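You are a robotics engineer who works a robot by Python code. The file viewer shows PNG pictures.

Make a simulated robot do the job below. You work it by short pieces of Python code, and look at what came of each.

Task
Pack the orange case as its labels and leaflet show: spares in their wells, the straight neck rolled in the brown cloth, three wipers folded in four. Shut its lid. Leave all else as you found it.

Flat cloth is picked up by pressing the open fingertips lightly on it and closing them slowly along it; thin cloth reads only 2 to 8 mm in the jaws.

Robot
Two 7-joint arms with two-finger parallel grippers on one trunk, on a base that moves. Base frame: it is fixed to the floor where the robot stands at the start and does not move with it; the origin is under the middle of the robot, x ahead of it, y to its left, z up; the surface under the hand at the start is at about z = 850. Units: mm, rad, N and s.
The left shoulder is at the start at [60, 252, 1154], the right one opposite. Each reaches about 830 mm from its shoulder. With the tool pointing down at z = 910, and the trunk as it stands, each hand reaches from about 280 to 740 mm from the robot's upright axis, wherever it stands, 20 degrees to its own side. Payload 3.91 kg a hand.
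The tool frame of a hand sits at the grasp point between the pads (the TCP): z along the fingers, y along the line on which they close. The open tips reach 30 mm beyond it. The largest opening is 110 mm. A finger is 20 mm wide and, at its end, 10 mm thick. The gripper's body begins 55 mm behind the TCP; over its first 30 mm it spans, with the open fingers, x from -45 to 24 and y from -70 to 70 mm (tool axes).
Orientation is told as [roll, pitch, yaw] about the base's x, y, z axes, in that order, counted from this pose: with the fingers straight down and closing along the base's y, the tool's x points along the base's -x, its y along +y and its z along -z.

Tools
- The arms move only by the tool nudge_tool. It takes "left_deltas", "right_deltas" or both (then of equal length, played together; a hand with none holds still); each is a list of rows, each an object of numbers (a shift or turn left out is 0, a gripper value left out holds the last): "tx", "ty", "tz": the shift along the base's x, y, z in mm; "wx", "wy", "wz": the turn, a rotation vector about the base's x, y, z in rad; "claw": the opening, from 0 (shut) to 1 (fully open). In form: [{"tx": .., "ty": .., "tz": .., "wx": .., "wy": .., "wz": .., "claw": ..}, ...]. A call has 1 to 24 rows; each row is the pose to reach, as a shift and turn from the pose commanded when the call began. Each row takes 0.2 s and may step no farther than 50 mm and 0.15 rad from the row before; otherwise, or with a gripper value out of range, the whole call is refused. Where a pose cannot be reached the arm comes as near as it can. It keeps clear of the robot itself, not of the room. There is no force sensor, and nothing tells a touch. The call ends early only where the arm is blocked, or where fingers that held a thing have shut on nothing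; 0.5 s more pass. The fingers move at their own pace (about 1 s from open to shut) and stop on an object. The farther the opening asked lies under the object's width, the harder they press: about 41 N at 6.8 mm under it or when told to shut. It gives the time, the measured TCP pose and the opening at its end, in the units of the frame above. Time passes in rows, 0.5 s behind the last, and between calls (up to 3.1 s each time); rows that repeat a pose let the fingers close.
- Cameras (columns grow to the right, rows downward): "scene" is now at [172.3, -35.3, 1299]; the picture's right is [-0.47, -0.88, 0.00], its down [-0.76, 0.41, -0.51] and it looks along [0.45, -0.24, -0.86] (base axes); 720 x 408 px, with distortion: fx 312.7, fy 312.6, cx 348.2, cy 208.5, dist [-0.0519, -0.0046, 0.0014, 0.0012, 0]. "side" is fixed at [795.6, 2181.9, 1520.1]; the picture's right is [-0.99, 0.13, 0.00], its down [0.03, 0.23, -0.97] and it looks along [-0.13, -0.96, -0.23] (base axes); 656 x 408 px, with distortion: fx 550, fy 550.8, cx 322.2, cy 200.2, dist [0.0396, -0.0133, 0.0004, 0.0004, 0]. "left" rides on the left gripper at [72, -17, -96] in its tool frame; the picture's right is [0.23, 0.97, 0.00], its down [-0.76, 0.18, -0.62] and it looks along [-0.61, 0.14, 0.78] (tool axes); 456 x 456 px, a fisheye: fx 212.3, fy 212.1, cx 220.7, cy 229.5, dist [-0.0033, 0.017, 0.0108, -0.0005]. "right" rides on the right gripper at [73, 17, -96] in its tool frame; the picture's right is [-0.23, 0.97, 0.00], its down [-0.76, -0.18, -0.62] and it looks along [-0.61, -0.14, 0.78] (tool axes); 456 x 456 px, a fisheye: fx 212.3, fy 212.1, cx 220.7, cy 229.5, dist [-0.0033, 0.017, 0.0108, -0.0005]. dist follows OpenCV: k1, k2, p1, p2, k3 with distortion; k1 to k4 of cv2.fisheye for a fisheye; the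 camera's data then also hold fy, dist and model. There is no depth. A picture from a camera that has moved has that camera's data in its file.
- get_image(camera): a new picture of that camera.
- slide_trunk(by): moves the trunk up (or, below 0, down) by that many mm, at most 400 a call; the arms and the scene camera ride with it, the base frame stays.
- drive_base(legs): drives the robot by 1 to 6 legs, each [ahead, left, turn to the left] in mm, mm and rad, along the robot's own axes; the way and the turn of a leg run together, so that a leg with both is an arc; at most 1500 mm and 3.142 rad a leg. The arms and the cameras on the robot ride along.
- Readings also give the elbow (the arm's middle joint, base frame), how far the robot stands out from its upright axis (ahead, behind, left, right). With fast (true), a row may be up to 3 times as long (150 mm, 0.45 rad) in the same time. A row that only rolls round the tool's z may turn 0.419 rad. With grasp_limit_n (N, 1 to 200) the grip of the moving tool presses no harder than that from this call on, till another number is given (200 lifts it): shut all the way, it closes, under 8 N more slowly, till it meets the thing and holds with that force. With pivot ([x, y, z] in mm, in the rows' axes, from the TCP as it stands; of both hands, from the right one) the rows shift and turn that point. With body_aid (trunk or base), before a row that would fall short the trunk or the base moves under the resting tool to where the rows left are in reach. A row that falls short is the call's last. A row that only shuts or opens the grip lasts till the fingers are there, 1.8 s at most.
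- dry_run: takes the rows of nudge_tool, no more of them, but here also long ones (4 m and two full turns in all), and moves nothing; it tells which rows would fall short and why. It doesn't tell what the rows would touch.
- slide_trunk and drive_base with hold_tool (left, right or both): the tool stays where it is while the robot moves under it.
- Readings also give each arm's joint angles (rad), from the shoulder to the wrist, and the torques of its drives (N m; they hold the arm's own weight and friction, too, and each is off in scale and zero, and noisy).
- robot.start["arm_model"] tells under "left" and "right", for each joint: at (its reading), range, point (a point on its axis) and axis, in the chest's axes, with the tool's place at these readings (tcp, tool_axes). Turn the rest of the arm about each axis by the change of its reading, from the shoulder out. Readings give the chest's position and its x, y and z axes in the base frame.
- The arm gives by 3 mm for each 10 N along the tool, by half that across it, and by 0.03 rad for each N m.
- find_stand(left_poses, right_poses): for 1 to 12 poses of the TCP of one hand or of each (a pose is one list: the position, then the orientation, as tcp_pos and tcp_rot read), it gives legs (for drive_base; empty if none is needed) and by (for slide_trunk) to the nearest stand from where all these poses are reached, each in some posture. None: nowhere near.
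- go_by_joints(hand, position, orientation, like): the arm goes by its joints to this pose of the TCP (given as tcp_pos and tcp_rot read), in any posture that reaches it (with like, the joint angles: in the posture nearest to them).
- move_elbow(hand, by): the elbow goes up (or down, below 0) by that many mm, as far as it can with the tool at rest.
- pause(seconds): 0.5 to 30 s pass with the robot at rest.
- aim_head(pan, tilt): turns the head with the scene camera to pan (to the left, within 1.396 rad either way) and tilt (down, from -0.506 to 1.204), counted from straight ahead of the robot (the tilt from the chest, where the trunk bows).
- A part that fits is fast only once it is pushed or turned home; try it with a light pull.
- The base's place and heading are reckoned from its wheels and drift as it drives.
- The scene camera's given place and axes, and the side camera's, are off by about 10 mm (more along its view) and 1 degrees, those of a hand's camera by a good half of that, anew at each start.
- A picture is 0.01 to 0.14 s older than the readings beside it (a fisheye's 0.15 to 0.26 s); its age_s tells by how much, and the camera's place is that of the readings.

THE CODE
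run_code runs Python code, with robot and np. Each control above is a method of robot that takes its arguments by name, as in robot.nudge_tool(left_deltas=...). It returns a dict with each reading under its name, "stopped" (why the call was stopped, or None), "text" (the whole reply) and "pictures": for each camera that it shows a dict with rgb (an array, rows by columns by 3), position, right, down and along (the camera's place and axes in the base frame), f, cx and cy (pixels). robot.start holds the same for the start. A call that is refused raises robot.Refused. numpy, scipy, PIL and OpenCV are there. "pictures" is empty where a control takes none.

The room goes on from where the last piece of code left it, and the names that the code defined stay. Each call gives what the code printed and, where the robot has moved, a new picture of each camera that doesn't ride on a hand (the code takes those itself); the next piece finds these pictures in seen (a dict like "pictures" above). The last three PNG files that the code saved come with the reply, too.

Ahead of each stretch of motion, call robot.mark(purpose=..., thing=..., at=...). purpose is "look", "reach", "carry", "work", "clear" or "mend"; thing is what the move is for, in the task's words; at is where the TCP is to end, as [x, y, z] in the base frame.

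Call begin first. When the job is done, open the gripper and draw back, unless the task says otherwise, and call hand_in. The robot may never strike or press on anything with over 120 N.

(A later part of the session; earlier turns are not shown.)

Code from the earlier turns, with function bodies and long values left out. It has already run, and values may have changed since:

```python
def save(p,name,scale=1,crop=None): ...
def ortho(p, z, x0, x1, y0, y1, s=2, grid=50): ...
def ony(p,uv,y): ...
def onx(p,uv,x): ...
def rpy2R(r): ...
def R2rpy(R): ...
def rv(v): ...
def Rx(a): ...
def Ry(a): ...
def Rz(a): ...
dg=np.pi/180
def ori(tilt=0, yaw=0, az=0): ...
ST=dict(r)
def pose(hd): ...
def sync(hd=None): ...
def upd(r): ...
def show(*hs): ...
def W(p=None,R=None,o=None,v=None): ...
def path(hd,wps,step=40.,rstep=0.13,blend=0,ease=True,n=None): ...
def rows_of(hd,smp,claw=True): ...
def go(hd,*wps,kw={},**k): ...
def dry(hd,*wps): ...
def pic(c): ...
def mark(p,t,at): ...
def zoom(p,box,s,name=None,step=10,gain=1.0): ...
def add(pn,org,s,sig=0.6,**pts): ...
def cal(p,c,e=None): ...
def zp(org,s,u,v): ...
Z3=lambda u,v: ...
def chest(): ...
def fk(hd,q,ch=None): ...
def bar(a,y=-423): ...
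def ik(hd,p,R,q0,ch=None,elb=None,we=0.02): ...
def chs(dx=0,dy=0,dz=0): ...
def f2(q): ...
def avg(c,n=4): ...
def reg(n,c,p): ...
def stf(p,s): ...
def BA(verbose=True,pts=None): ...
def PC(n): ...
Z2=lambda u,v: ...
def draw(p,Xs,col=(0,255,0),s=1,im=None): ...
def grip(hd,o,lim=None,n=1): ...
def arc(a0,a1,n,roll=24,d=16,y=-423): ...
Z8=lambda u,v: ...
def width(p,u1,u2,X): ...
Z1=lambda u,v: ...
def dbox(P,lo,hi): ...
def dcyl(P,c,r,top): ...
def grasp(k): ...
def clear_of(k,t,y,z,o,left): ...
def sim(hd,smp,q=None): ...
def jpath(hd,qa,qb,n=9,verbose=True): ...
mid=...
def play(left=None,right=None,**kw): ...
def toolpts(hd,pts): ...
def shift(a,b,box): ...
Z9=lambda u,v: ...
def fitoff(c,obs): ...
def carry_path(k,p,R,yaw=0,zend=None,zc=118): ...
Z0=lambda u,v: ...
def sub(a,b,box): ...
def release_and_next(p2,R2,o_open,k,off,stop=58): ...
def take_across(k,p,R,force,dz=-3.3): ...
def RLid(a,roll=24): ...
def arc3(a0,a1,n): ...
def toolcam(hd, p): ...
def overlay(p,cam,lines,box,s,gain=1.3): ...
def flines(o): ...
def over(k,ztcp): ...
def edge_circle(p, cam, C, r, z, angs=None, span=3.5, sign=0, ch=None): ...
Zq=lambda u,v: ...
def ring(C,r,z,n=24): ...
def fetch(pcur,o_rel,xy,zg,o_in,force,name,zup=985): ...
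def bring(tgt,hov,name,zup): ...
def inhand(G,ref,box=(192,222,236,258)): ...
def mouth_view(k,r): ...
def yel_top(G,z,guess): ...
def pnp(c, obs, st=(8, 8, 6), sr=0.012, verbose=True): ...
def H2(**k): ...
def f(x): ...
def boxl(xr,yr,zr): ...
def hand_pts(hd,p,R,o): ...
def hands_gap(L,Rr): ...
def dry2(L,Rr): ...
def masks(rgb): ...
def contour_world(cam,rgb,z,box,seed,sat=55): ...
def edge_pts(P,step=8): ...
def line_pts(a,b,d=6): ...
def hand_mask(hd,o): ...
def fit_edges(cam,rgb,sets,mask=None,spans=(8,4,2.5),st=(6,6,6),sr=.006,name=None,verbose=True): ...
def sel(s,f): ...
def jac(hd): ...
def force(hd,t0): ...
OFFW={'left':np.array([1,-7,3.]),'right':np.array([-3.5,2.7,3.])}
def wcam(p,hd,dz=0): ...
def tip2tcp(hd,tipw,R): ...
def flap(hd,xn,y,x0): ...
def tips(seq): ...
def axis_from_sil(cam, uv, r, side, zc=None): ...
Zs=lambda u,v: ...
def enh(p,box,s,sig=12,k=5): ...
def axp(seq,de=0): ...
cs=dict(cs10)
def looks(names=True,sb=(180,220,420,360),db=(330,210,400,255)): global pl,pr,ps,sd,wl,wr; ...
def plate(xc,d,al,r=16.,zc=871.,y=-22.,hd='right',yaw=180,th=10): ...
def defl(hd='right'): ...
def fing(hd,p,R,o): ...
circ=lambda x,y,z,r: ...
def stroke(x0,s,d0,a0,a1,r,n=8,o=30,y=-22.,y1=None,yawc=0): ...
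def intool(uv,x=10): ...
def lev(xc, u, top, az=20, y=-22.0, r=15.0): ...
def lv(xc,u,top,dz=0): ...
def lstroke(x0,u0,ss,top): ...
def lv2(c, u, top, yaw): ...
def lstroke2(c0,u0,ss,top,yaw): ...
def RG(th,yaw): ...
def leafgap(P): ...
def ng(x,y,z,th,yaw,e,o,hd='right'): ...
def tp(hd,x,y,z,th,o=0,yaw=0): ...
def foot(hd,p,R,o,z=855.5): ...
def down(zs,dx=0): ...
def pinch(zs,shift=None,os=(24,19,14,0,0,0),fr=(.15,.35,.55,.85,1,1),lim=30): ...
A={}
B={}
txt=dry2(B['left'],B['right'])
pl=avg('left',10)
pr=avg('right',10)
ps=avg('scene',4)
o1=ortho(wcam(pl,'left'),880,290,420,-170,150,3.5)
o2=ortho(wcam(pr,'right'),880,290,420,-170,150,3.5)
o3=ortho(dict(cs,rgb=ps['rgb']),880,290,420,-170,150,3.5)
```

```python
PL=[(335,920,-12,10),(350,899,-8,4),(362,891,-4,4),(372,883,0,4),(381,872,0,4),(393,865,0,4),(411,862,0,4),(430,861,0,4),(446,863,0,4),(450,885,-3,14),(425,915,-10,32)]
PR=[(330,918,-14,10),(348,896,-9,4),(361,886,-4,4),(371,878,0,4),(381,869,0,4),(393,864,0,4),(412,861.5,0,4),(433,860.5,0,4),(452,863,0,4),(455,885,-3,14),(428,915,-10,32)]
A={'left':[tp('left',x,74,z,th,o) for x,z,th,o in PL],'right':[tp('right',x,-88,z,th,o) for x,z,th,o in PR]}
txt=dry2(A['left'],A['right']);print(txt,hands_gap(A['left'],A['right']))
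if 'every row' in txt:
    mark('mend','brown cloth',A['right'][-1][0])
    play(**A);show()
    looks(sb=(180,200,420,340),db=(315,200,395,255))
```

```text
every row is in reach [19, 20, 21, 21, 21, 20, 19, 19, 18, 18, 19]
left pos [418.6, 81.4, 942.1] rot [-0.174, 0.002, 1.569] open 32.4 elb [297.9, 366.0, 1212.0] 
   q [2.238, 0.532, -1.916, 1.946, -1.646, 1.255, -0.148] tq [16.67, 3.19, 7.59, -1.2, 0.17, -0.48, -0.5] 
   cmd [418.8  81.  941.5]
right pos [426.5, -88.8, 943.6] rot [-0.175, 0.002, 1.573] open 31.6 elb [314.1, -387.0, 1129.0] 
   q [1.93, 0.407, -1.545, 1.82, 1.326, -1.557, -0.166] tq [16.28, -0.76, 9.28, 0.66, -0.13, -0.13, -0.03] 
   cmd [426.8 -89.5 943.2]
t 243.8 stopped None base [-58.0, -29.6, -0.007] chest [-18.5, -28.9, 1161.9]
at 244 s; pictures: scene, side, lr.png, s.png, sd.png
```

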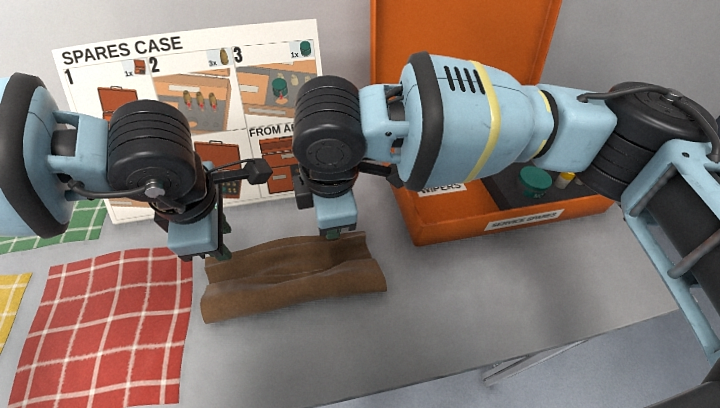

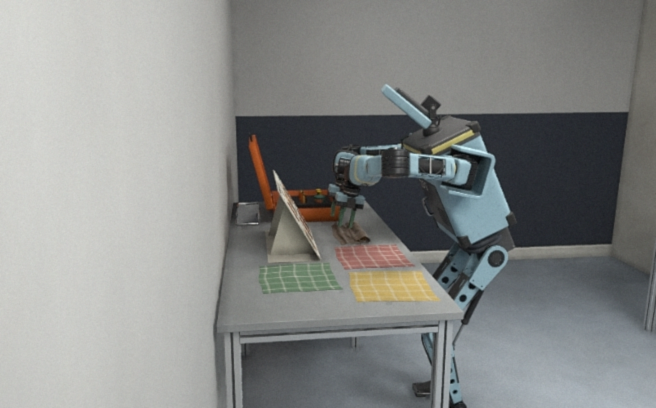

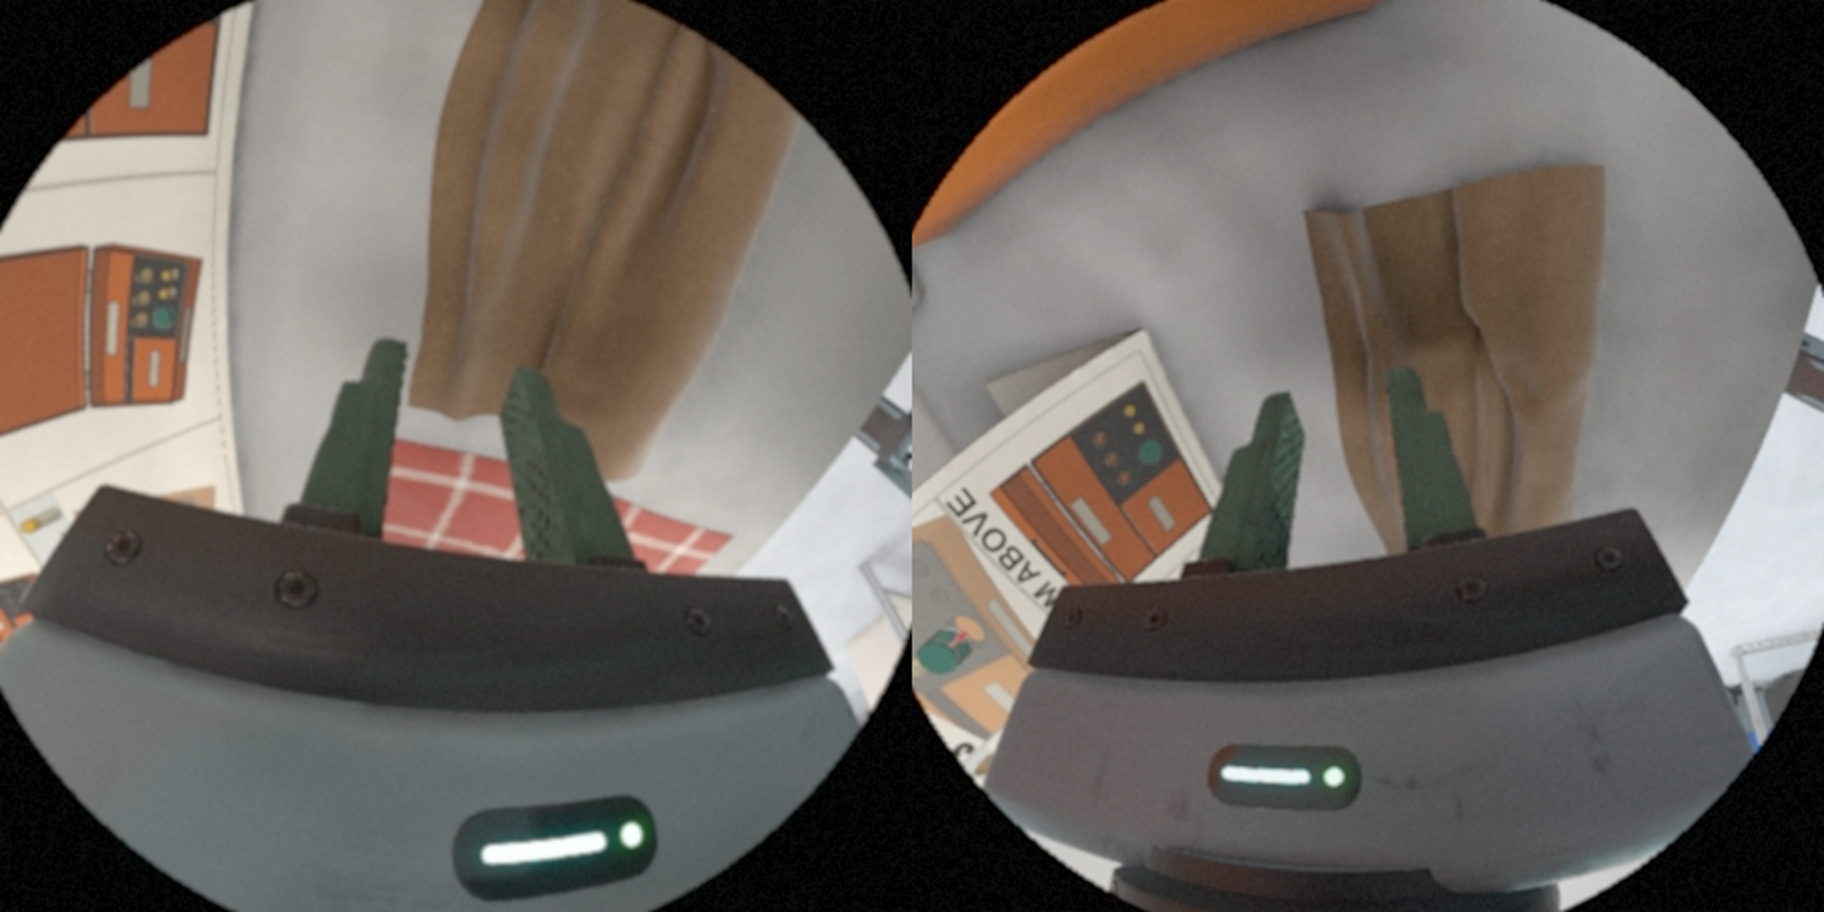

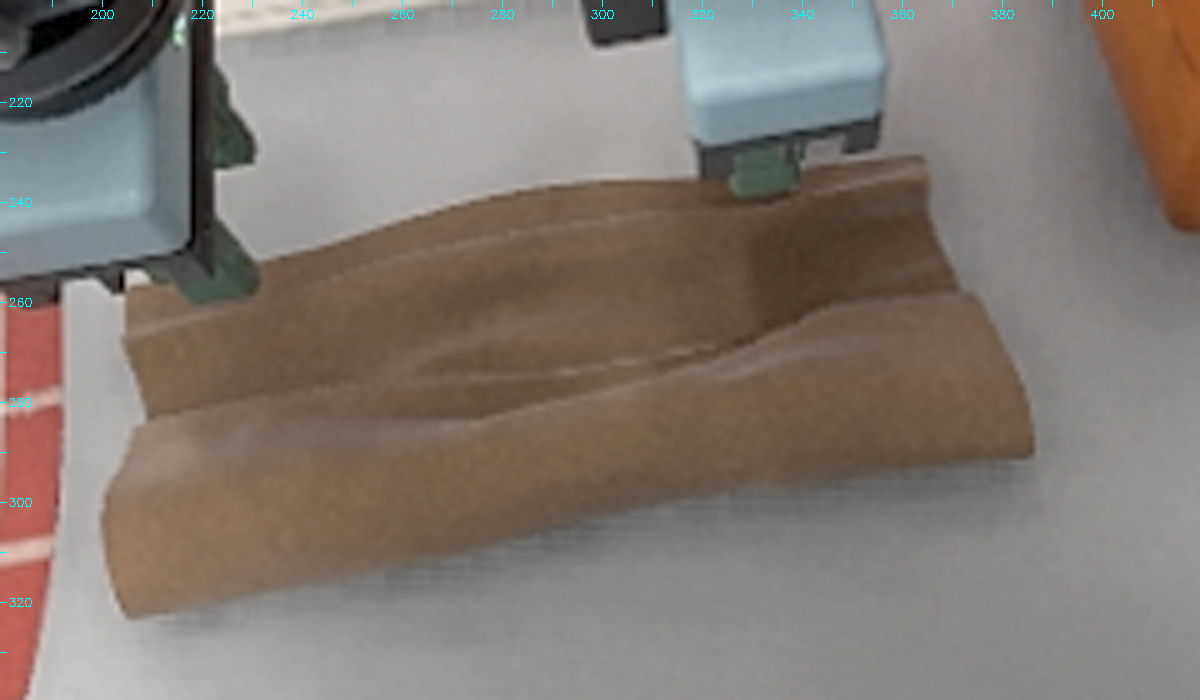

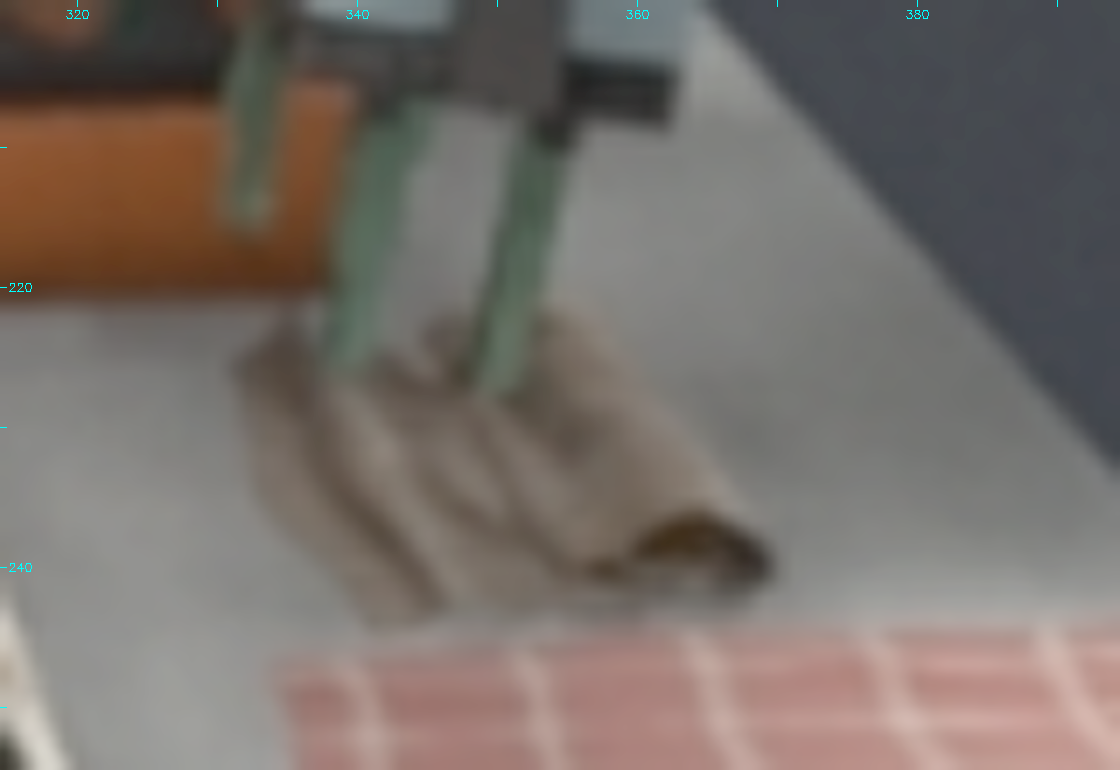

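```python
NK={'left':dict(y=66,z=872.,o=50,dx=0.),'right':dict(y=-100,z=869.8,o=46,dx=0.)}
def both(seq):
    # (x, dz, theta, e, opening: None = open width of that hand, or share of it)
    out={}
    for hd,k in NK.items():
        out[hd]=[ng(x+k['dx'],k['y'],k['z']+dz,th,0,e,(k['o'] if o is None else (k['o']+o if o<0 else o)),hd) for x,dz,th,e,o in seq]
    return out
XN=345.5
A=both([(XN+52,14,-15,-36,-8),(XN+25,8,-21,-36,None),(XN+7,2,-26,-30,None),(XN,0,-29,-18,None),(XN,0,-29,-8,None),(XN,0,-29,-2.5,None)])
txt=dry2(A['left'],A['right']);print(txt,hands_gap(A['left'],A['right']))
print([int(hand_pts('left',p+OFFW['left'],R,o)[:,2].min()) for p,R,o in A['left']])
if 'every row' in txt:
    mark('reach','straight neck in the brown cloth',A['right'][-1][0])
    play(**A);defl('left');defl('right');print(ST['left_opening'],ST['right_opening'])
    looks(sb=(180,200,420,340),db=(315,200,395,255))
```

```text
every row is in reach [24, 24, 24, 25, 25, 25]
[912, 901, 885, 870, 862, 857]
left defl [0.7, 0.5, 0.7] rot [0.0, 0.01, -0.1]
right defl [1.0, 0.0, 0.1] rot [-0.17, -0.11, -0.05]
50.3 45.6
at 246 s; pictures: scene, side, lr.png, s.png, sd.png
```

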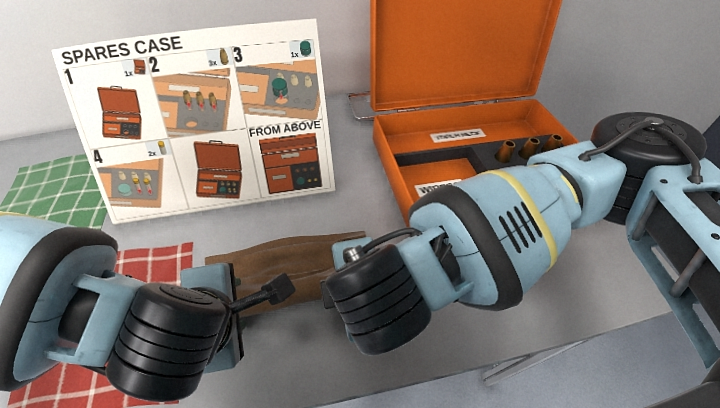

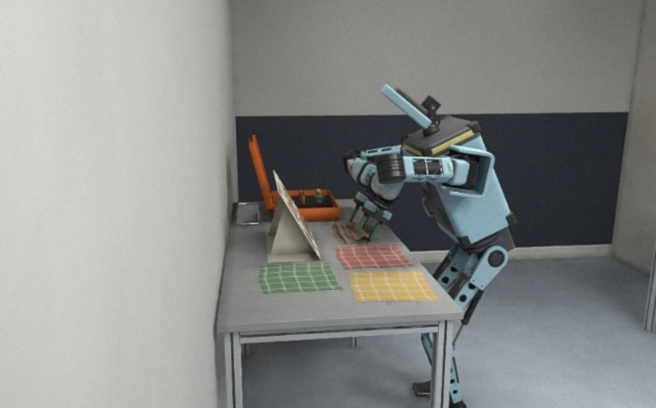

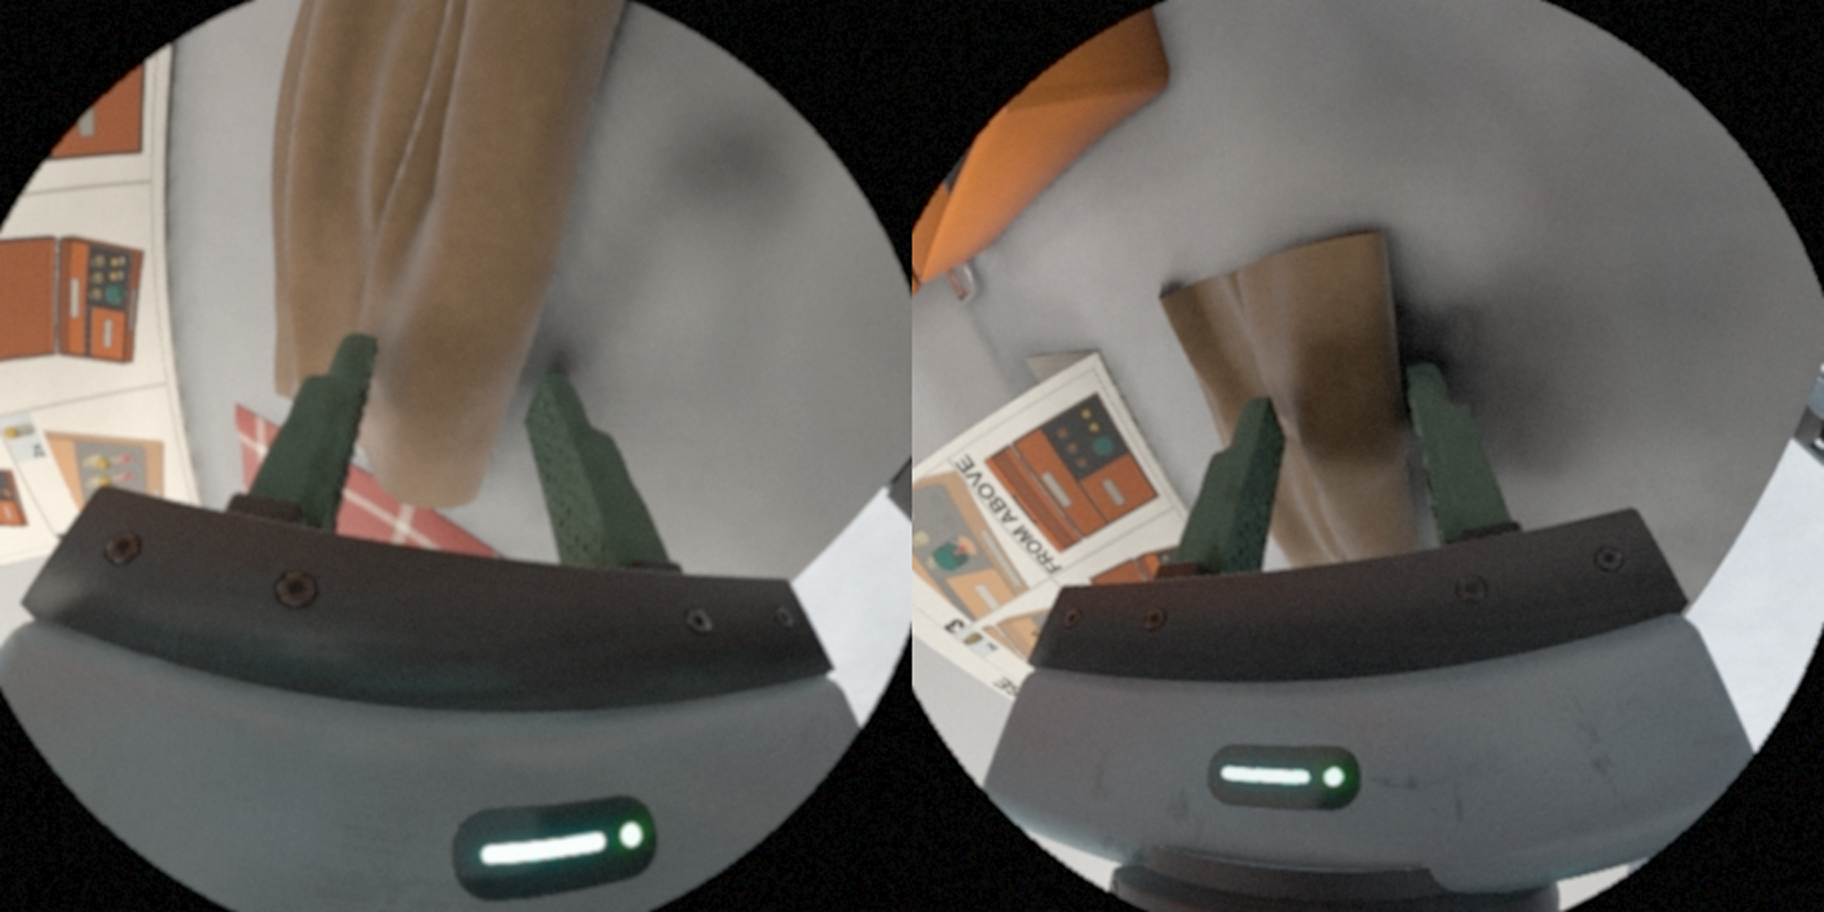

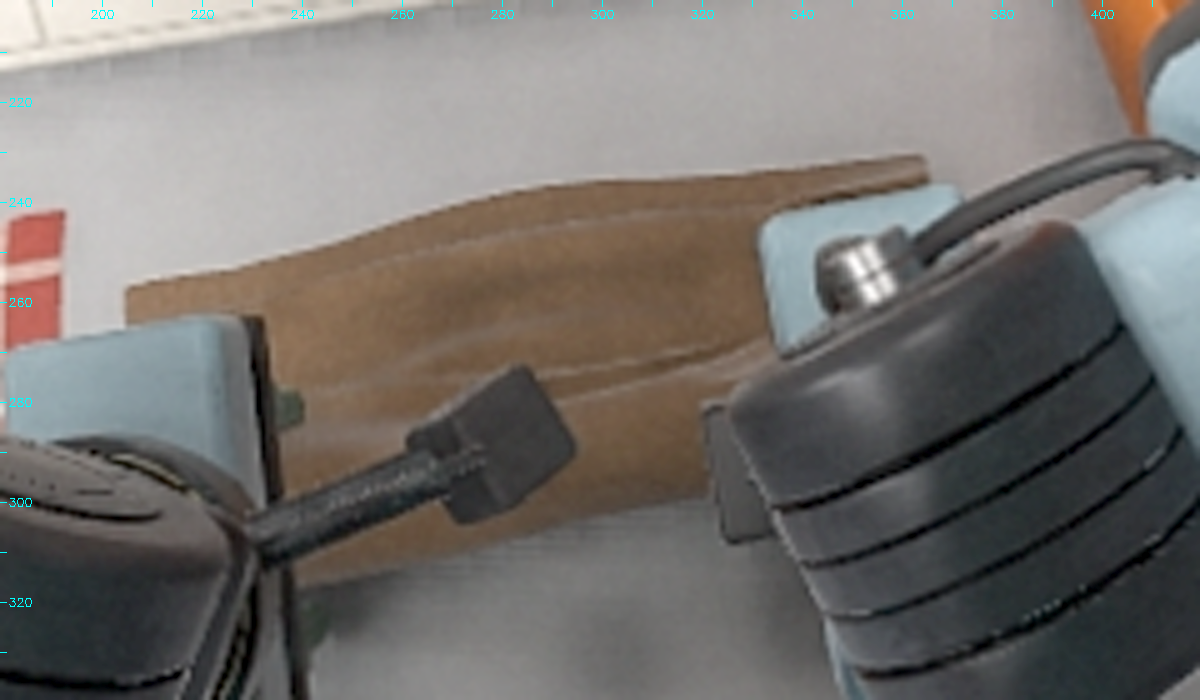

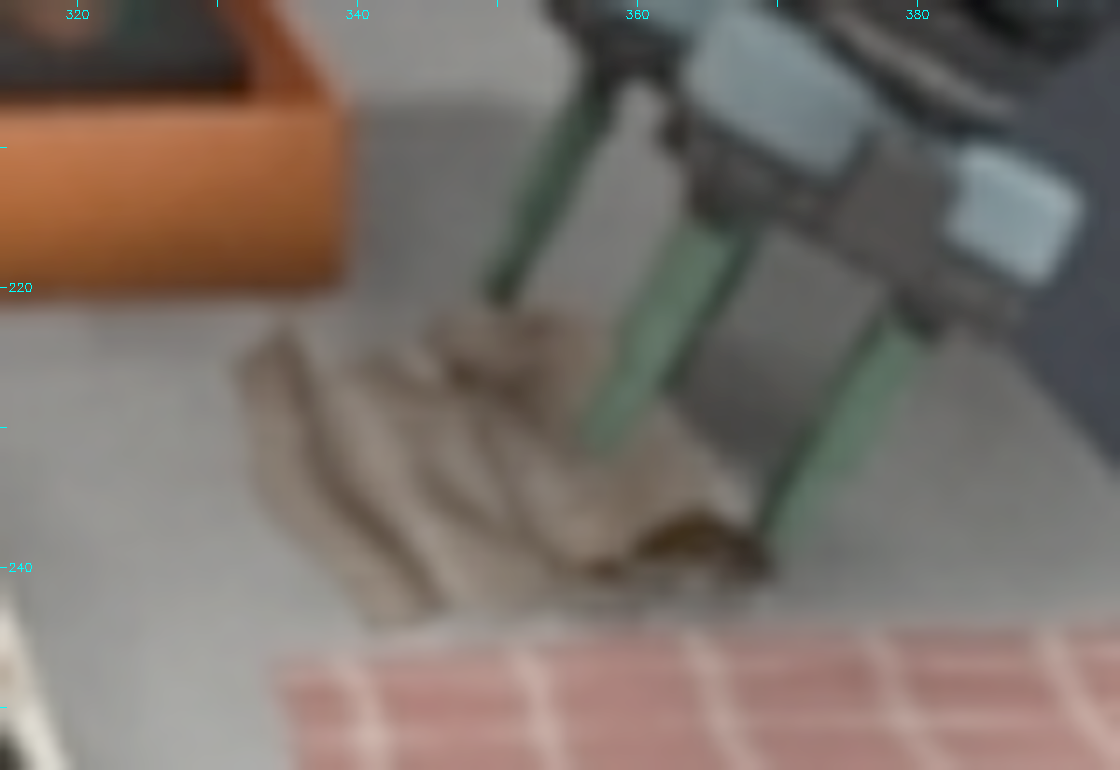

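```python
def close_rows(x): return both([(x,0,-29,0,-8),(x,0,-29,2,-15),(x,0,-29,3.3,0),(x,0,-29,3.3,0),(x,0,-29,3.3,0)])
def roll_rows(x,adv=19,th1=31,dz1=2.,n=8):
    seq=[]
    for t in np.linspace(0,1,n+1)[1:]:
        s=.75*t+.25*(3*t*t-2*t**3)
        seq.append((x+adv*s,dz1*s+2*np.sin(np.pi*s),-29+(th1+29)*s,3.3,0))
    return both(seq)
A=close_rows(XN)
mark('work','roll the straight neck in the brown cloth',roll_rows(XN)['right'][-1][0])
play(**A,grasp_limit_n=30);defl('left');defl('right');print(ST['left_opening'],ST['right_opening'])
if min(ST['left_opening'],ST['right_opening'])>20:
    play(**roll_rows(XN));defl('left');defl('right');print(ST['left_opening'],ST['right_opening']);XN+=19
looks(sb=(180,200,420,340),db=(315,200,395,255))
```

```text
left defl [0.3, 0.3, 0.9] rot [-0.11, -0.28, 0.18]
right defl [0.7, -0.7, 1.1] rot [0.06, 0.18, -0.16]
32.4 25.0
left defl [0.7, 0.2, -0.2] rot [0.23, 0.11, 0.3]
right defl [0.2, -0.8, 0.2] rot [0.17, 0.28, 0.13]
32.0 24.6
at 250 s; pictures: scene, side, lr.png, s.png, sd.png
```

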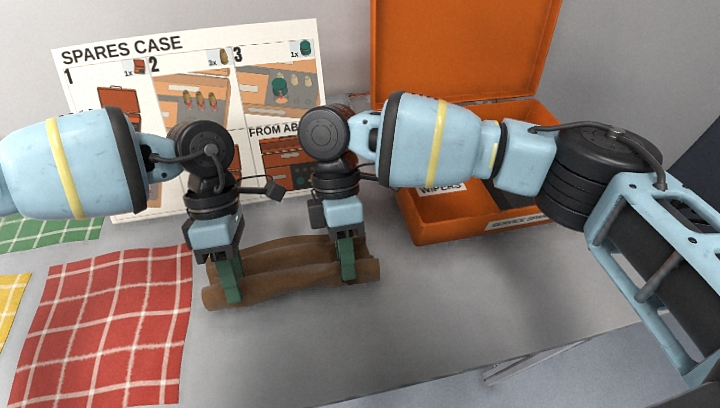

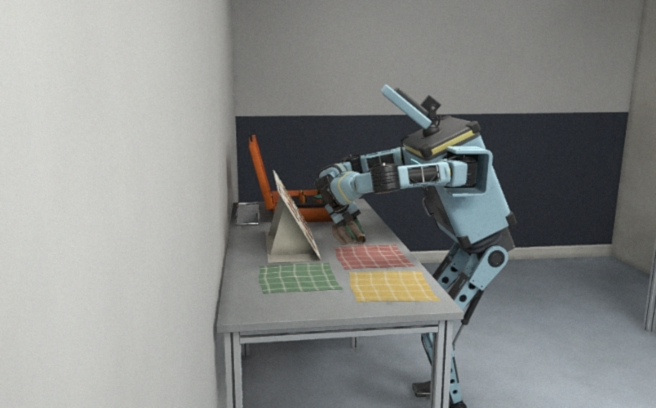

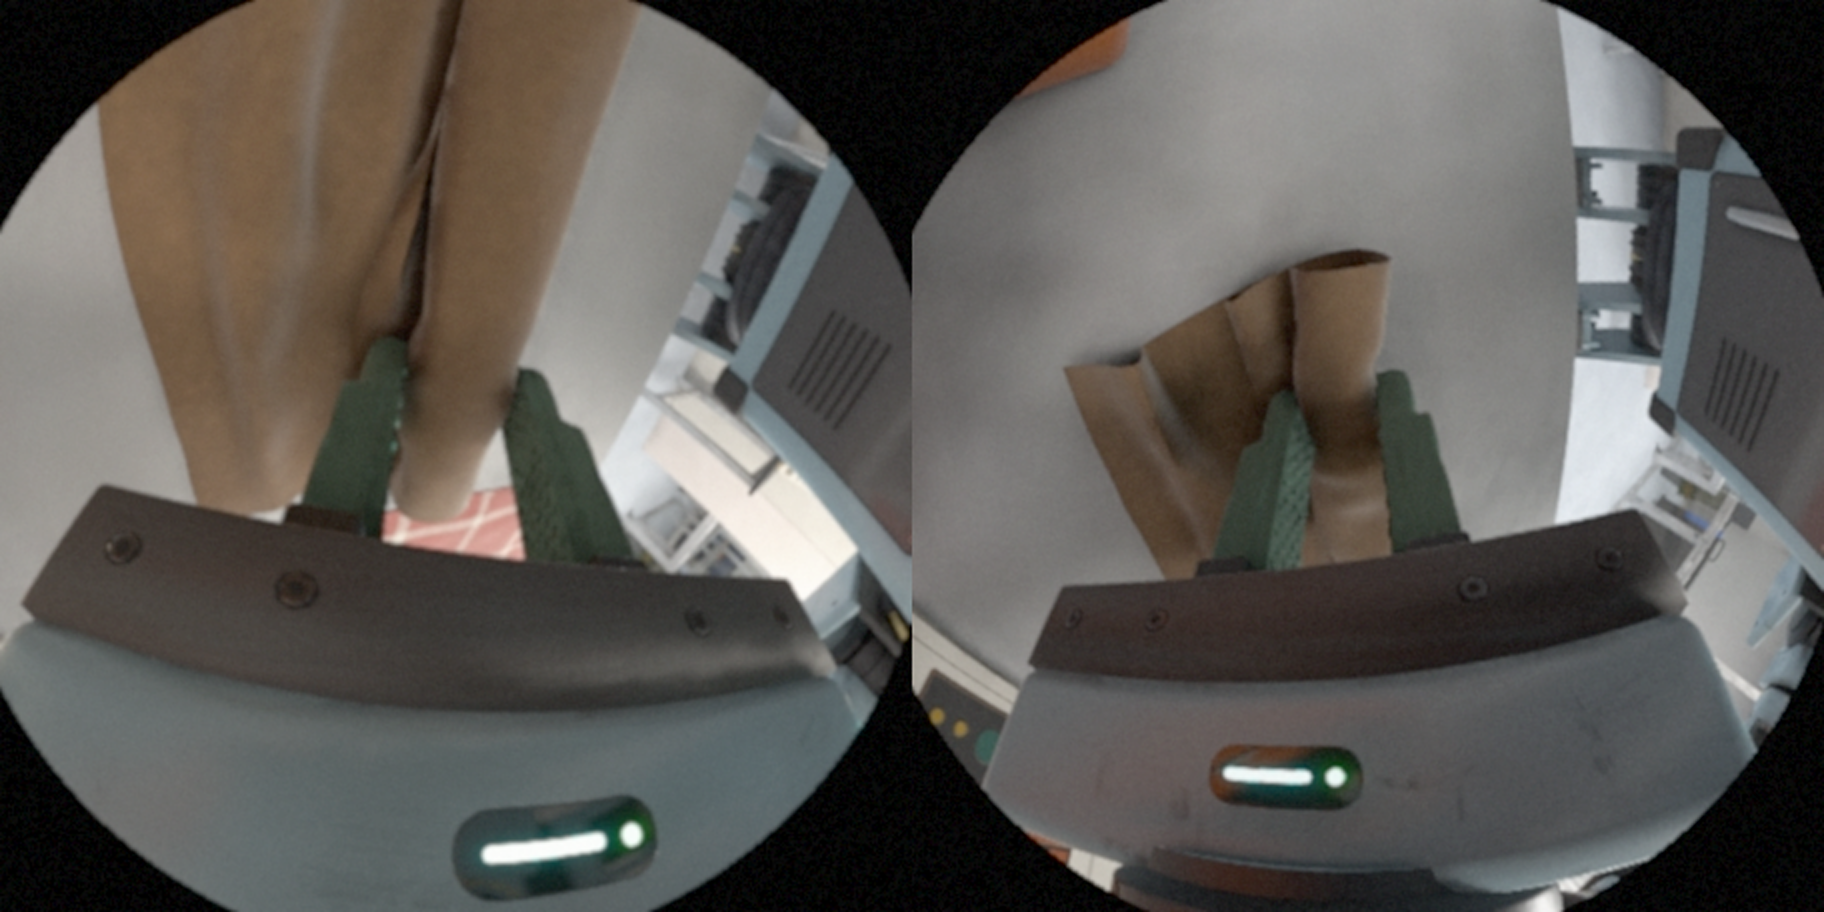

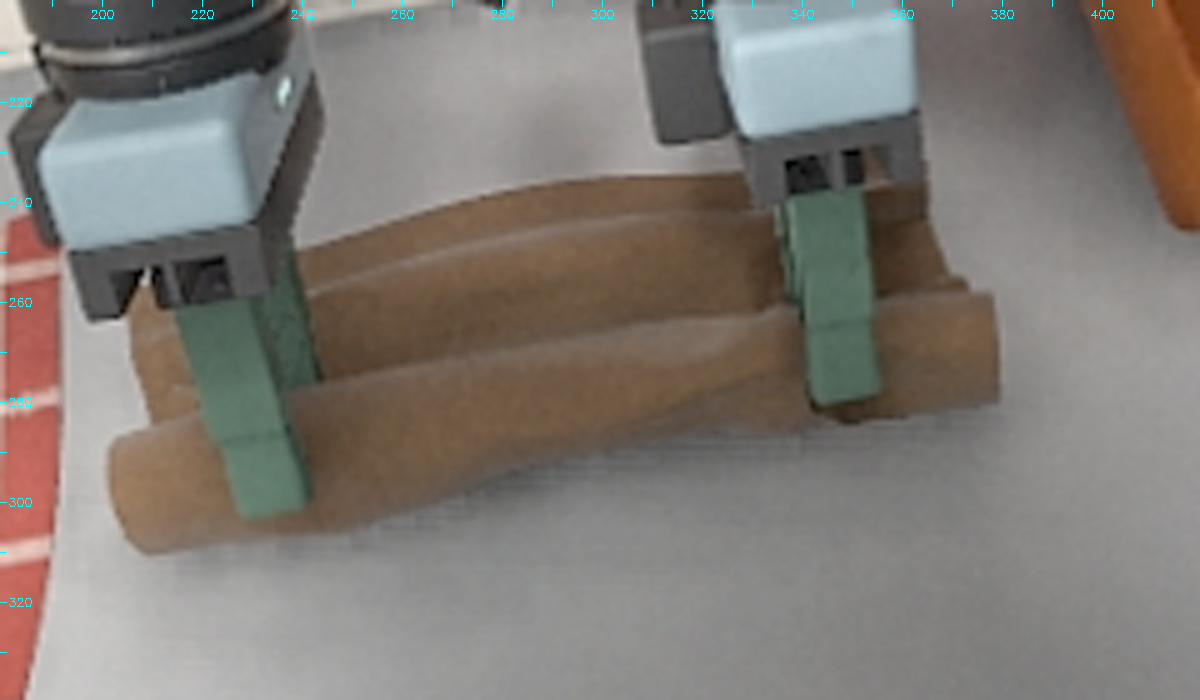

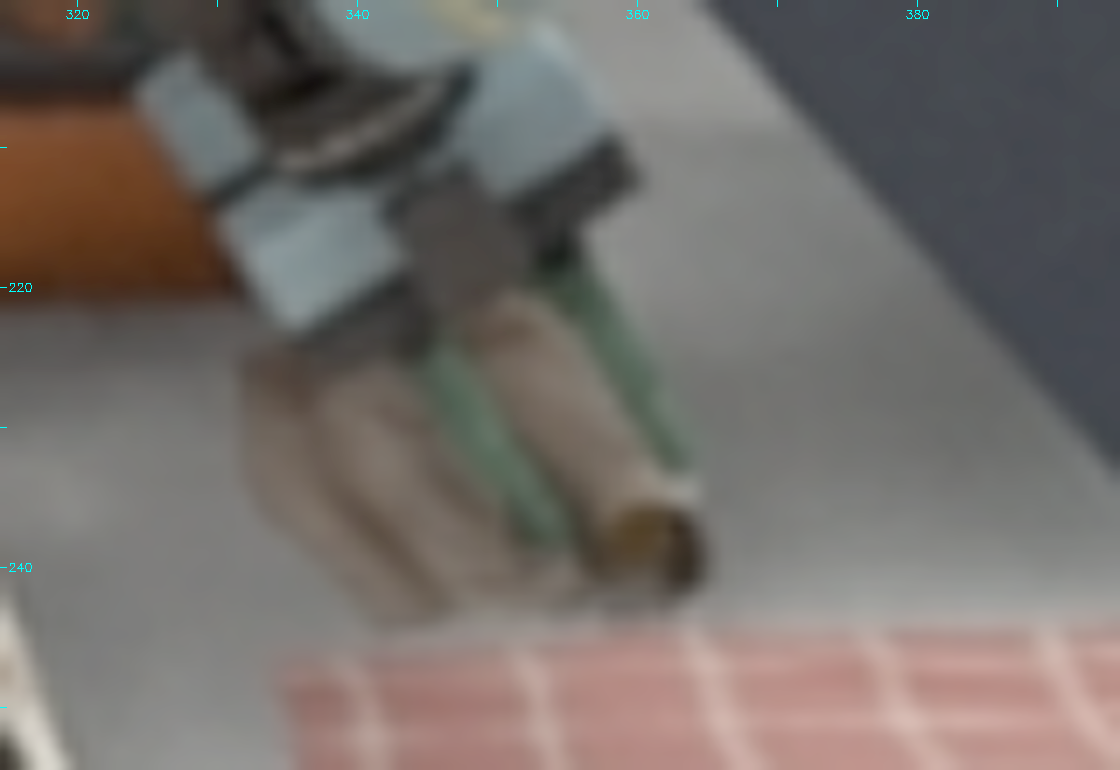

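```python
def back_rows(x,th1=31,dz0=1.):
    seq=[(x,dz0,th1,1.5,-12),(x,dz0,th1-1,-2,-4),(x,dz0,th1-5,-5,None)]
    for t in np.linspace(0,1,8)[1:]:
        seq.append((x,dz0*(1-t),th1-5-(th1-5+29)*t,-5-2*np.sin(np.pi*t)+2.5*t,None))
    return both(seq)
def cycle(adv=19):
    global XN
    A=back_rows(XN)
    mark('work','roll the straight neck in the brown cloth',roll_rows(XN,adv)['right'][-1][0])
    if not play(**A,grasp_limit_n=200): return
    defl('left');defl('right');print('open',ST['left_opening'],ST['right_opening'])
    global mid
    mid=(avg('left',2),avg('right',2),pic('side'))
    play(**close_rows(XN),grasp_limit_n=30);defl('left');defl('right');print('held',ST['left_opening'],ST['right_opening'])
    if min(ST['left_opening'],ST['right_opening'])>20:
        play(**roll_rows(XN,adv));defl('left');defl('right');print('rolled',ST['left_opening'],ST['right_opening']);XN+=adv
def showmid():
    im=np.hstack([mid[0]['rgb'],mid[1]['rgb']]);im2=np.hstack([pl['rgb'],pr['rgb']])
    save((255*(np.vstack([im[:310],im2[:310]])/255.)**(1/1.5)).astype(np.uint8),'lr.png',2)
cycle()
looks(sb=(180,190,420,330),db=(315,200,395,255));showmid()
```

```text
left defl [0.5, 0.5, 0.2] rot [-0.23, -0.22, -0.22]
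right defl [0.9, -0.3, 0.4] rot [0.23, -0.28, -0.1]
open 49.5 46.0
left defl [0.1, 0.1, 1.8] rot [-0.29, -0.22, 0.3]
right defl [0.2, -0.7, 2.4] rot [-0.06, -0.51, -0.22]
held 32.0 25.4
left defl [0.3, 0.4, 0.5] rot [0.0, -0.17, 0.3]
right defl [0.8, -0.5, 1.0] rot [0.17, 0.28, 0.3]
rolled 32.0 25.4
at 256 s; pictures: scene, side, s.png, sd.png, lr.png
```

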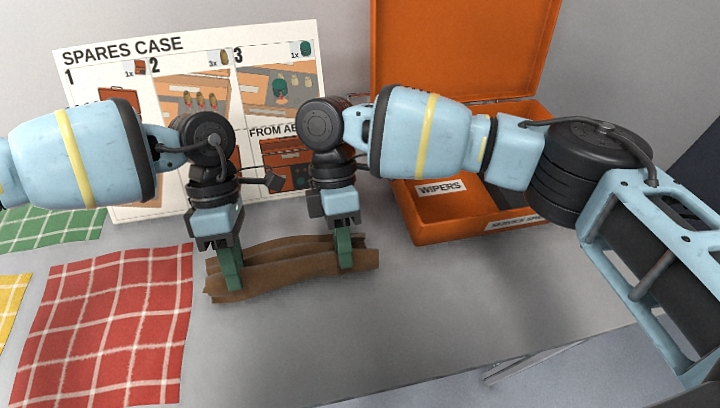

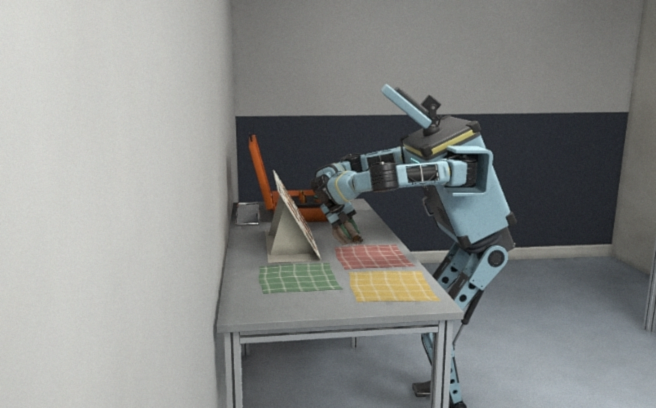

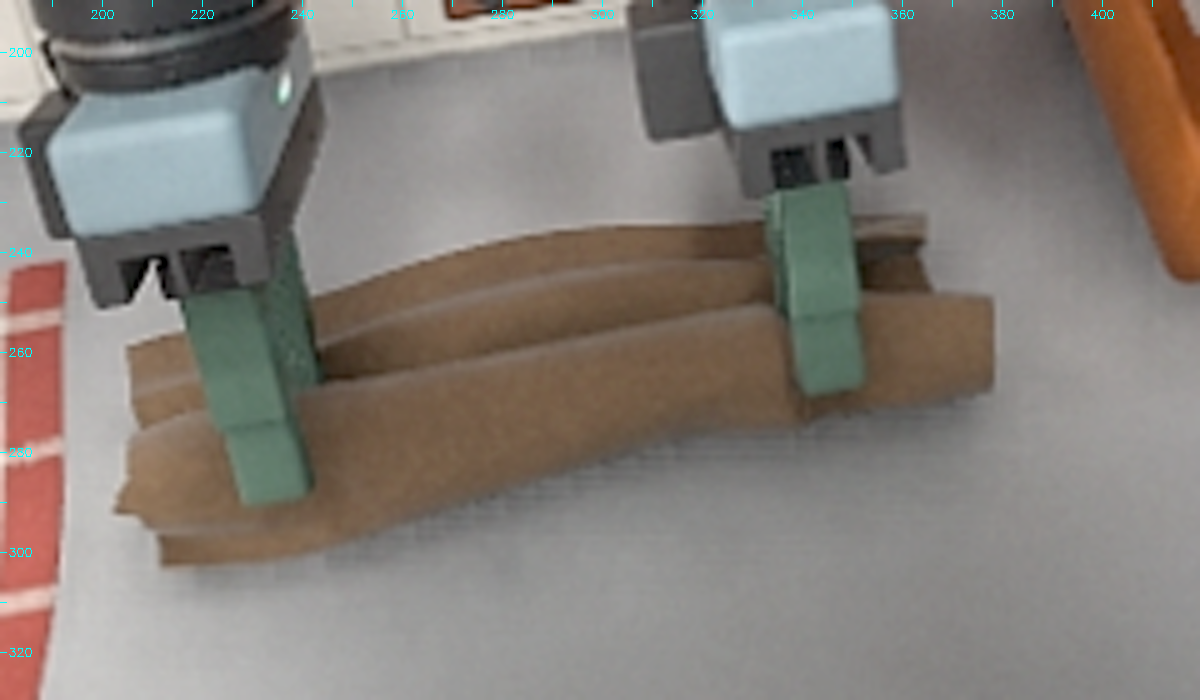

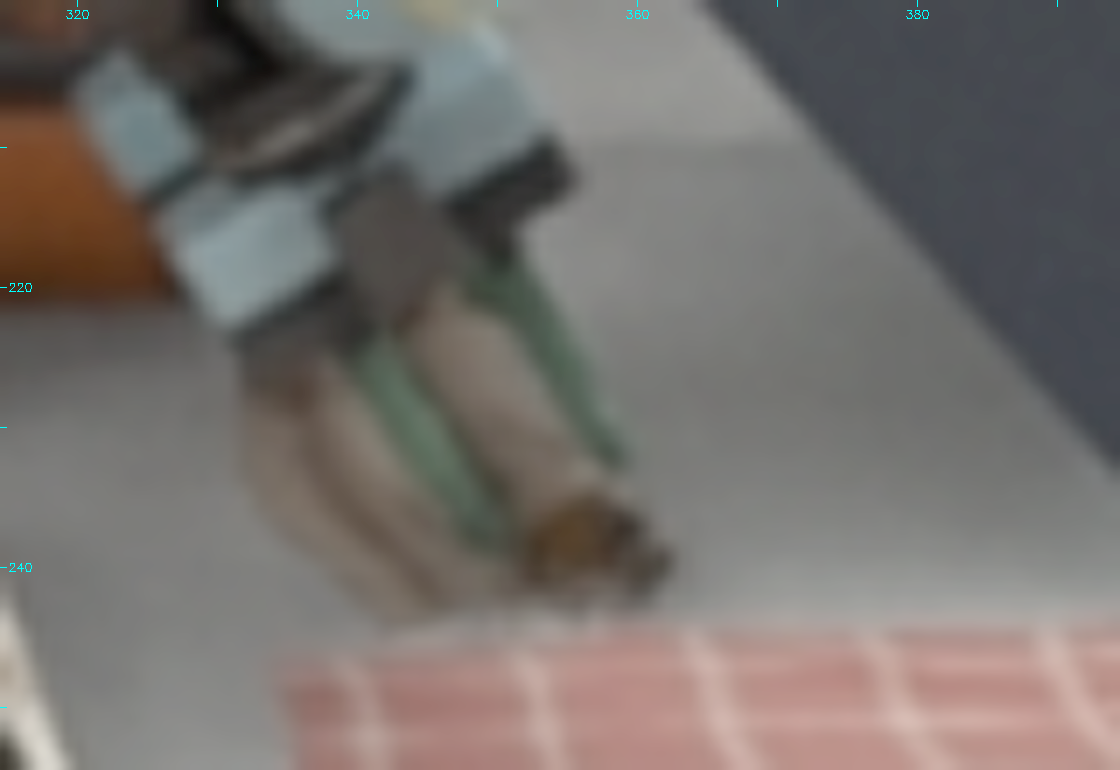

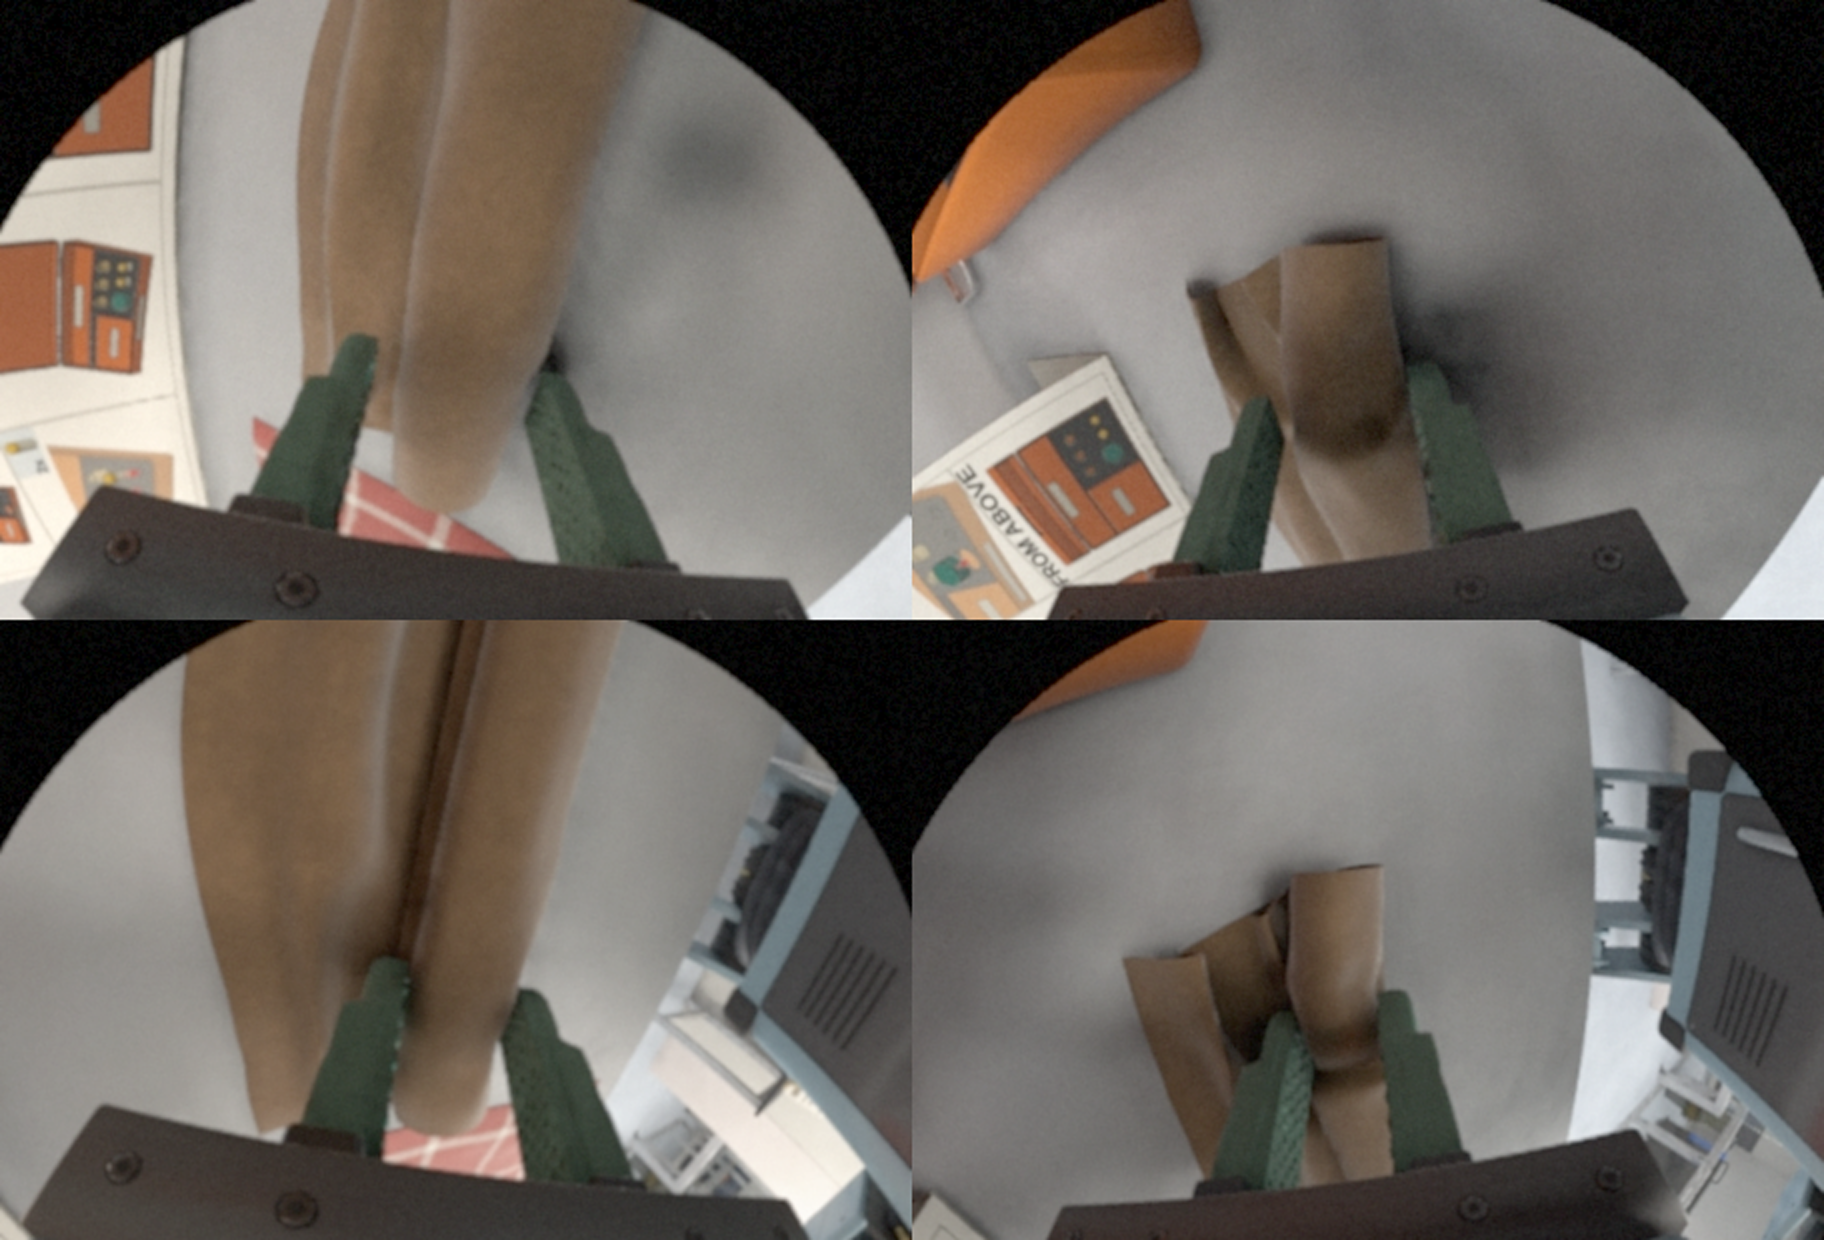

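```python
NK['right']['z']=870.8;NK['left']['z']=872.4
cycle(13)
looks(sb=(180,190,420,330),db=(315,200,395,255));showmid()
```

```text
left defl [0.5, 0.1, 0.5] rot [-0.17, 0.01, 0.01]
right defl [1.0, -0.1, -0.1] rot [0.11, 0.01, -0.1]
open 49.9 45.6
left defl [0.1, -0.4, 1.8] rot [-0.29, -0.51, 0.01]
right defl [-0.3, -0.7, 1.6] rot [0.23, -0.22, 0.13]
held 33.1 25.7
left defl [1.5, 0.0, 1.8] rot [-0.4, -0.29, 0.13]
right defl [0.3, -0.6, 1.4] rot [0.29, 0.17, 0.13]
rolled 32.4 25.7
at 262 s; pictures: scene, side, s.png, sd.png, lr.png
```

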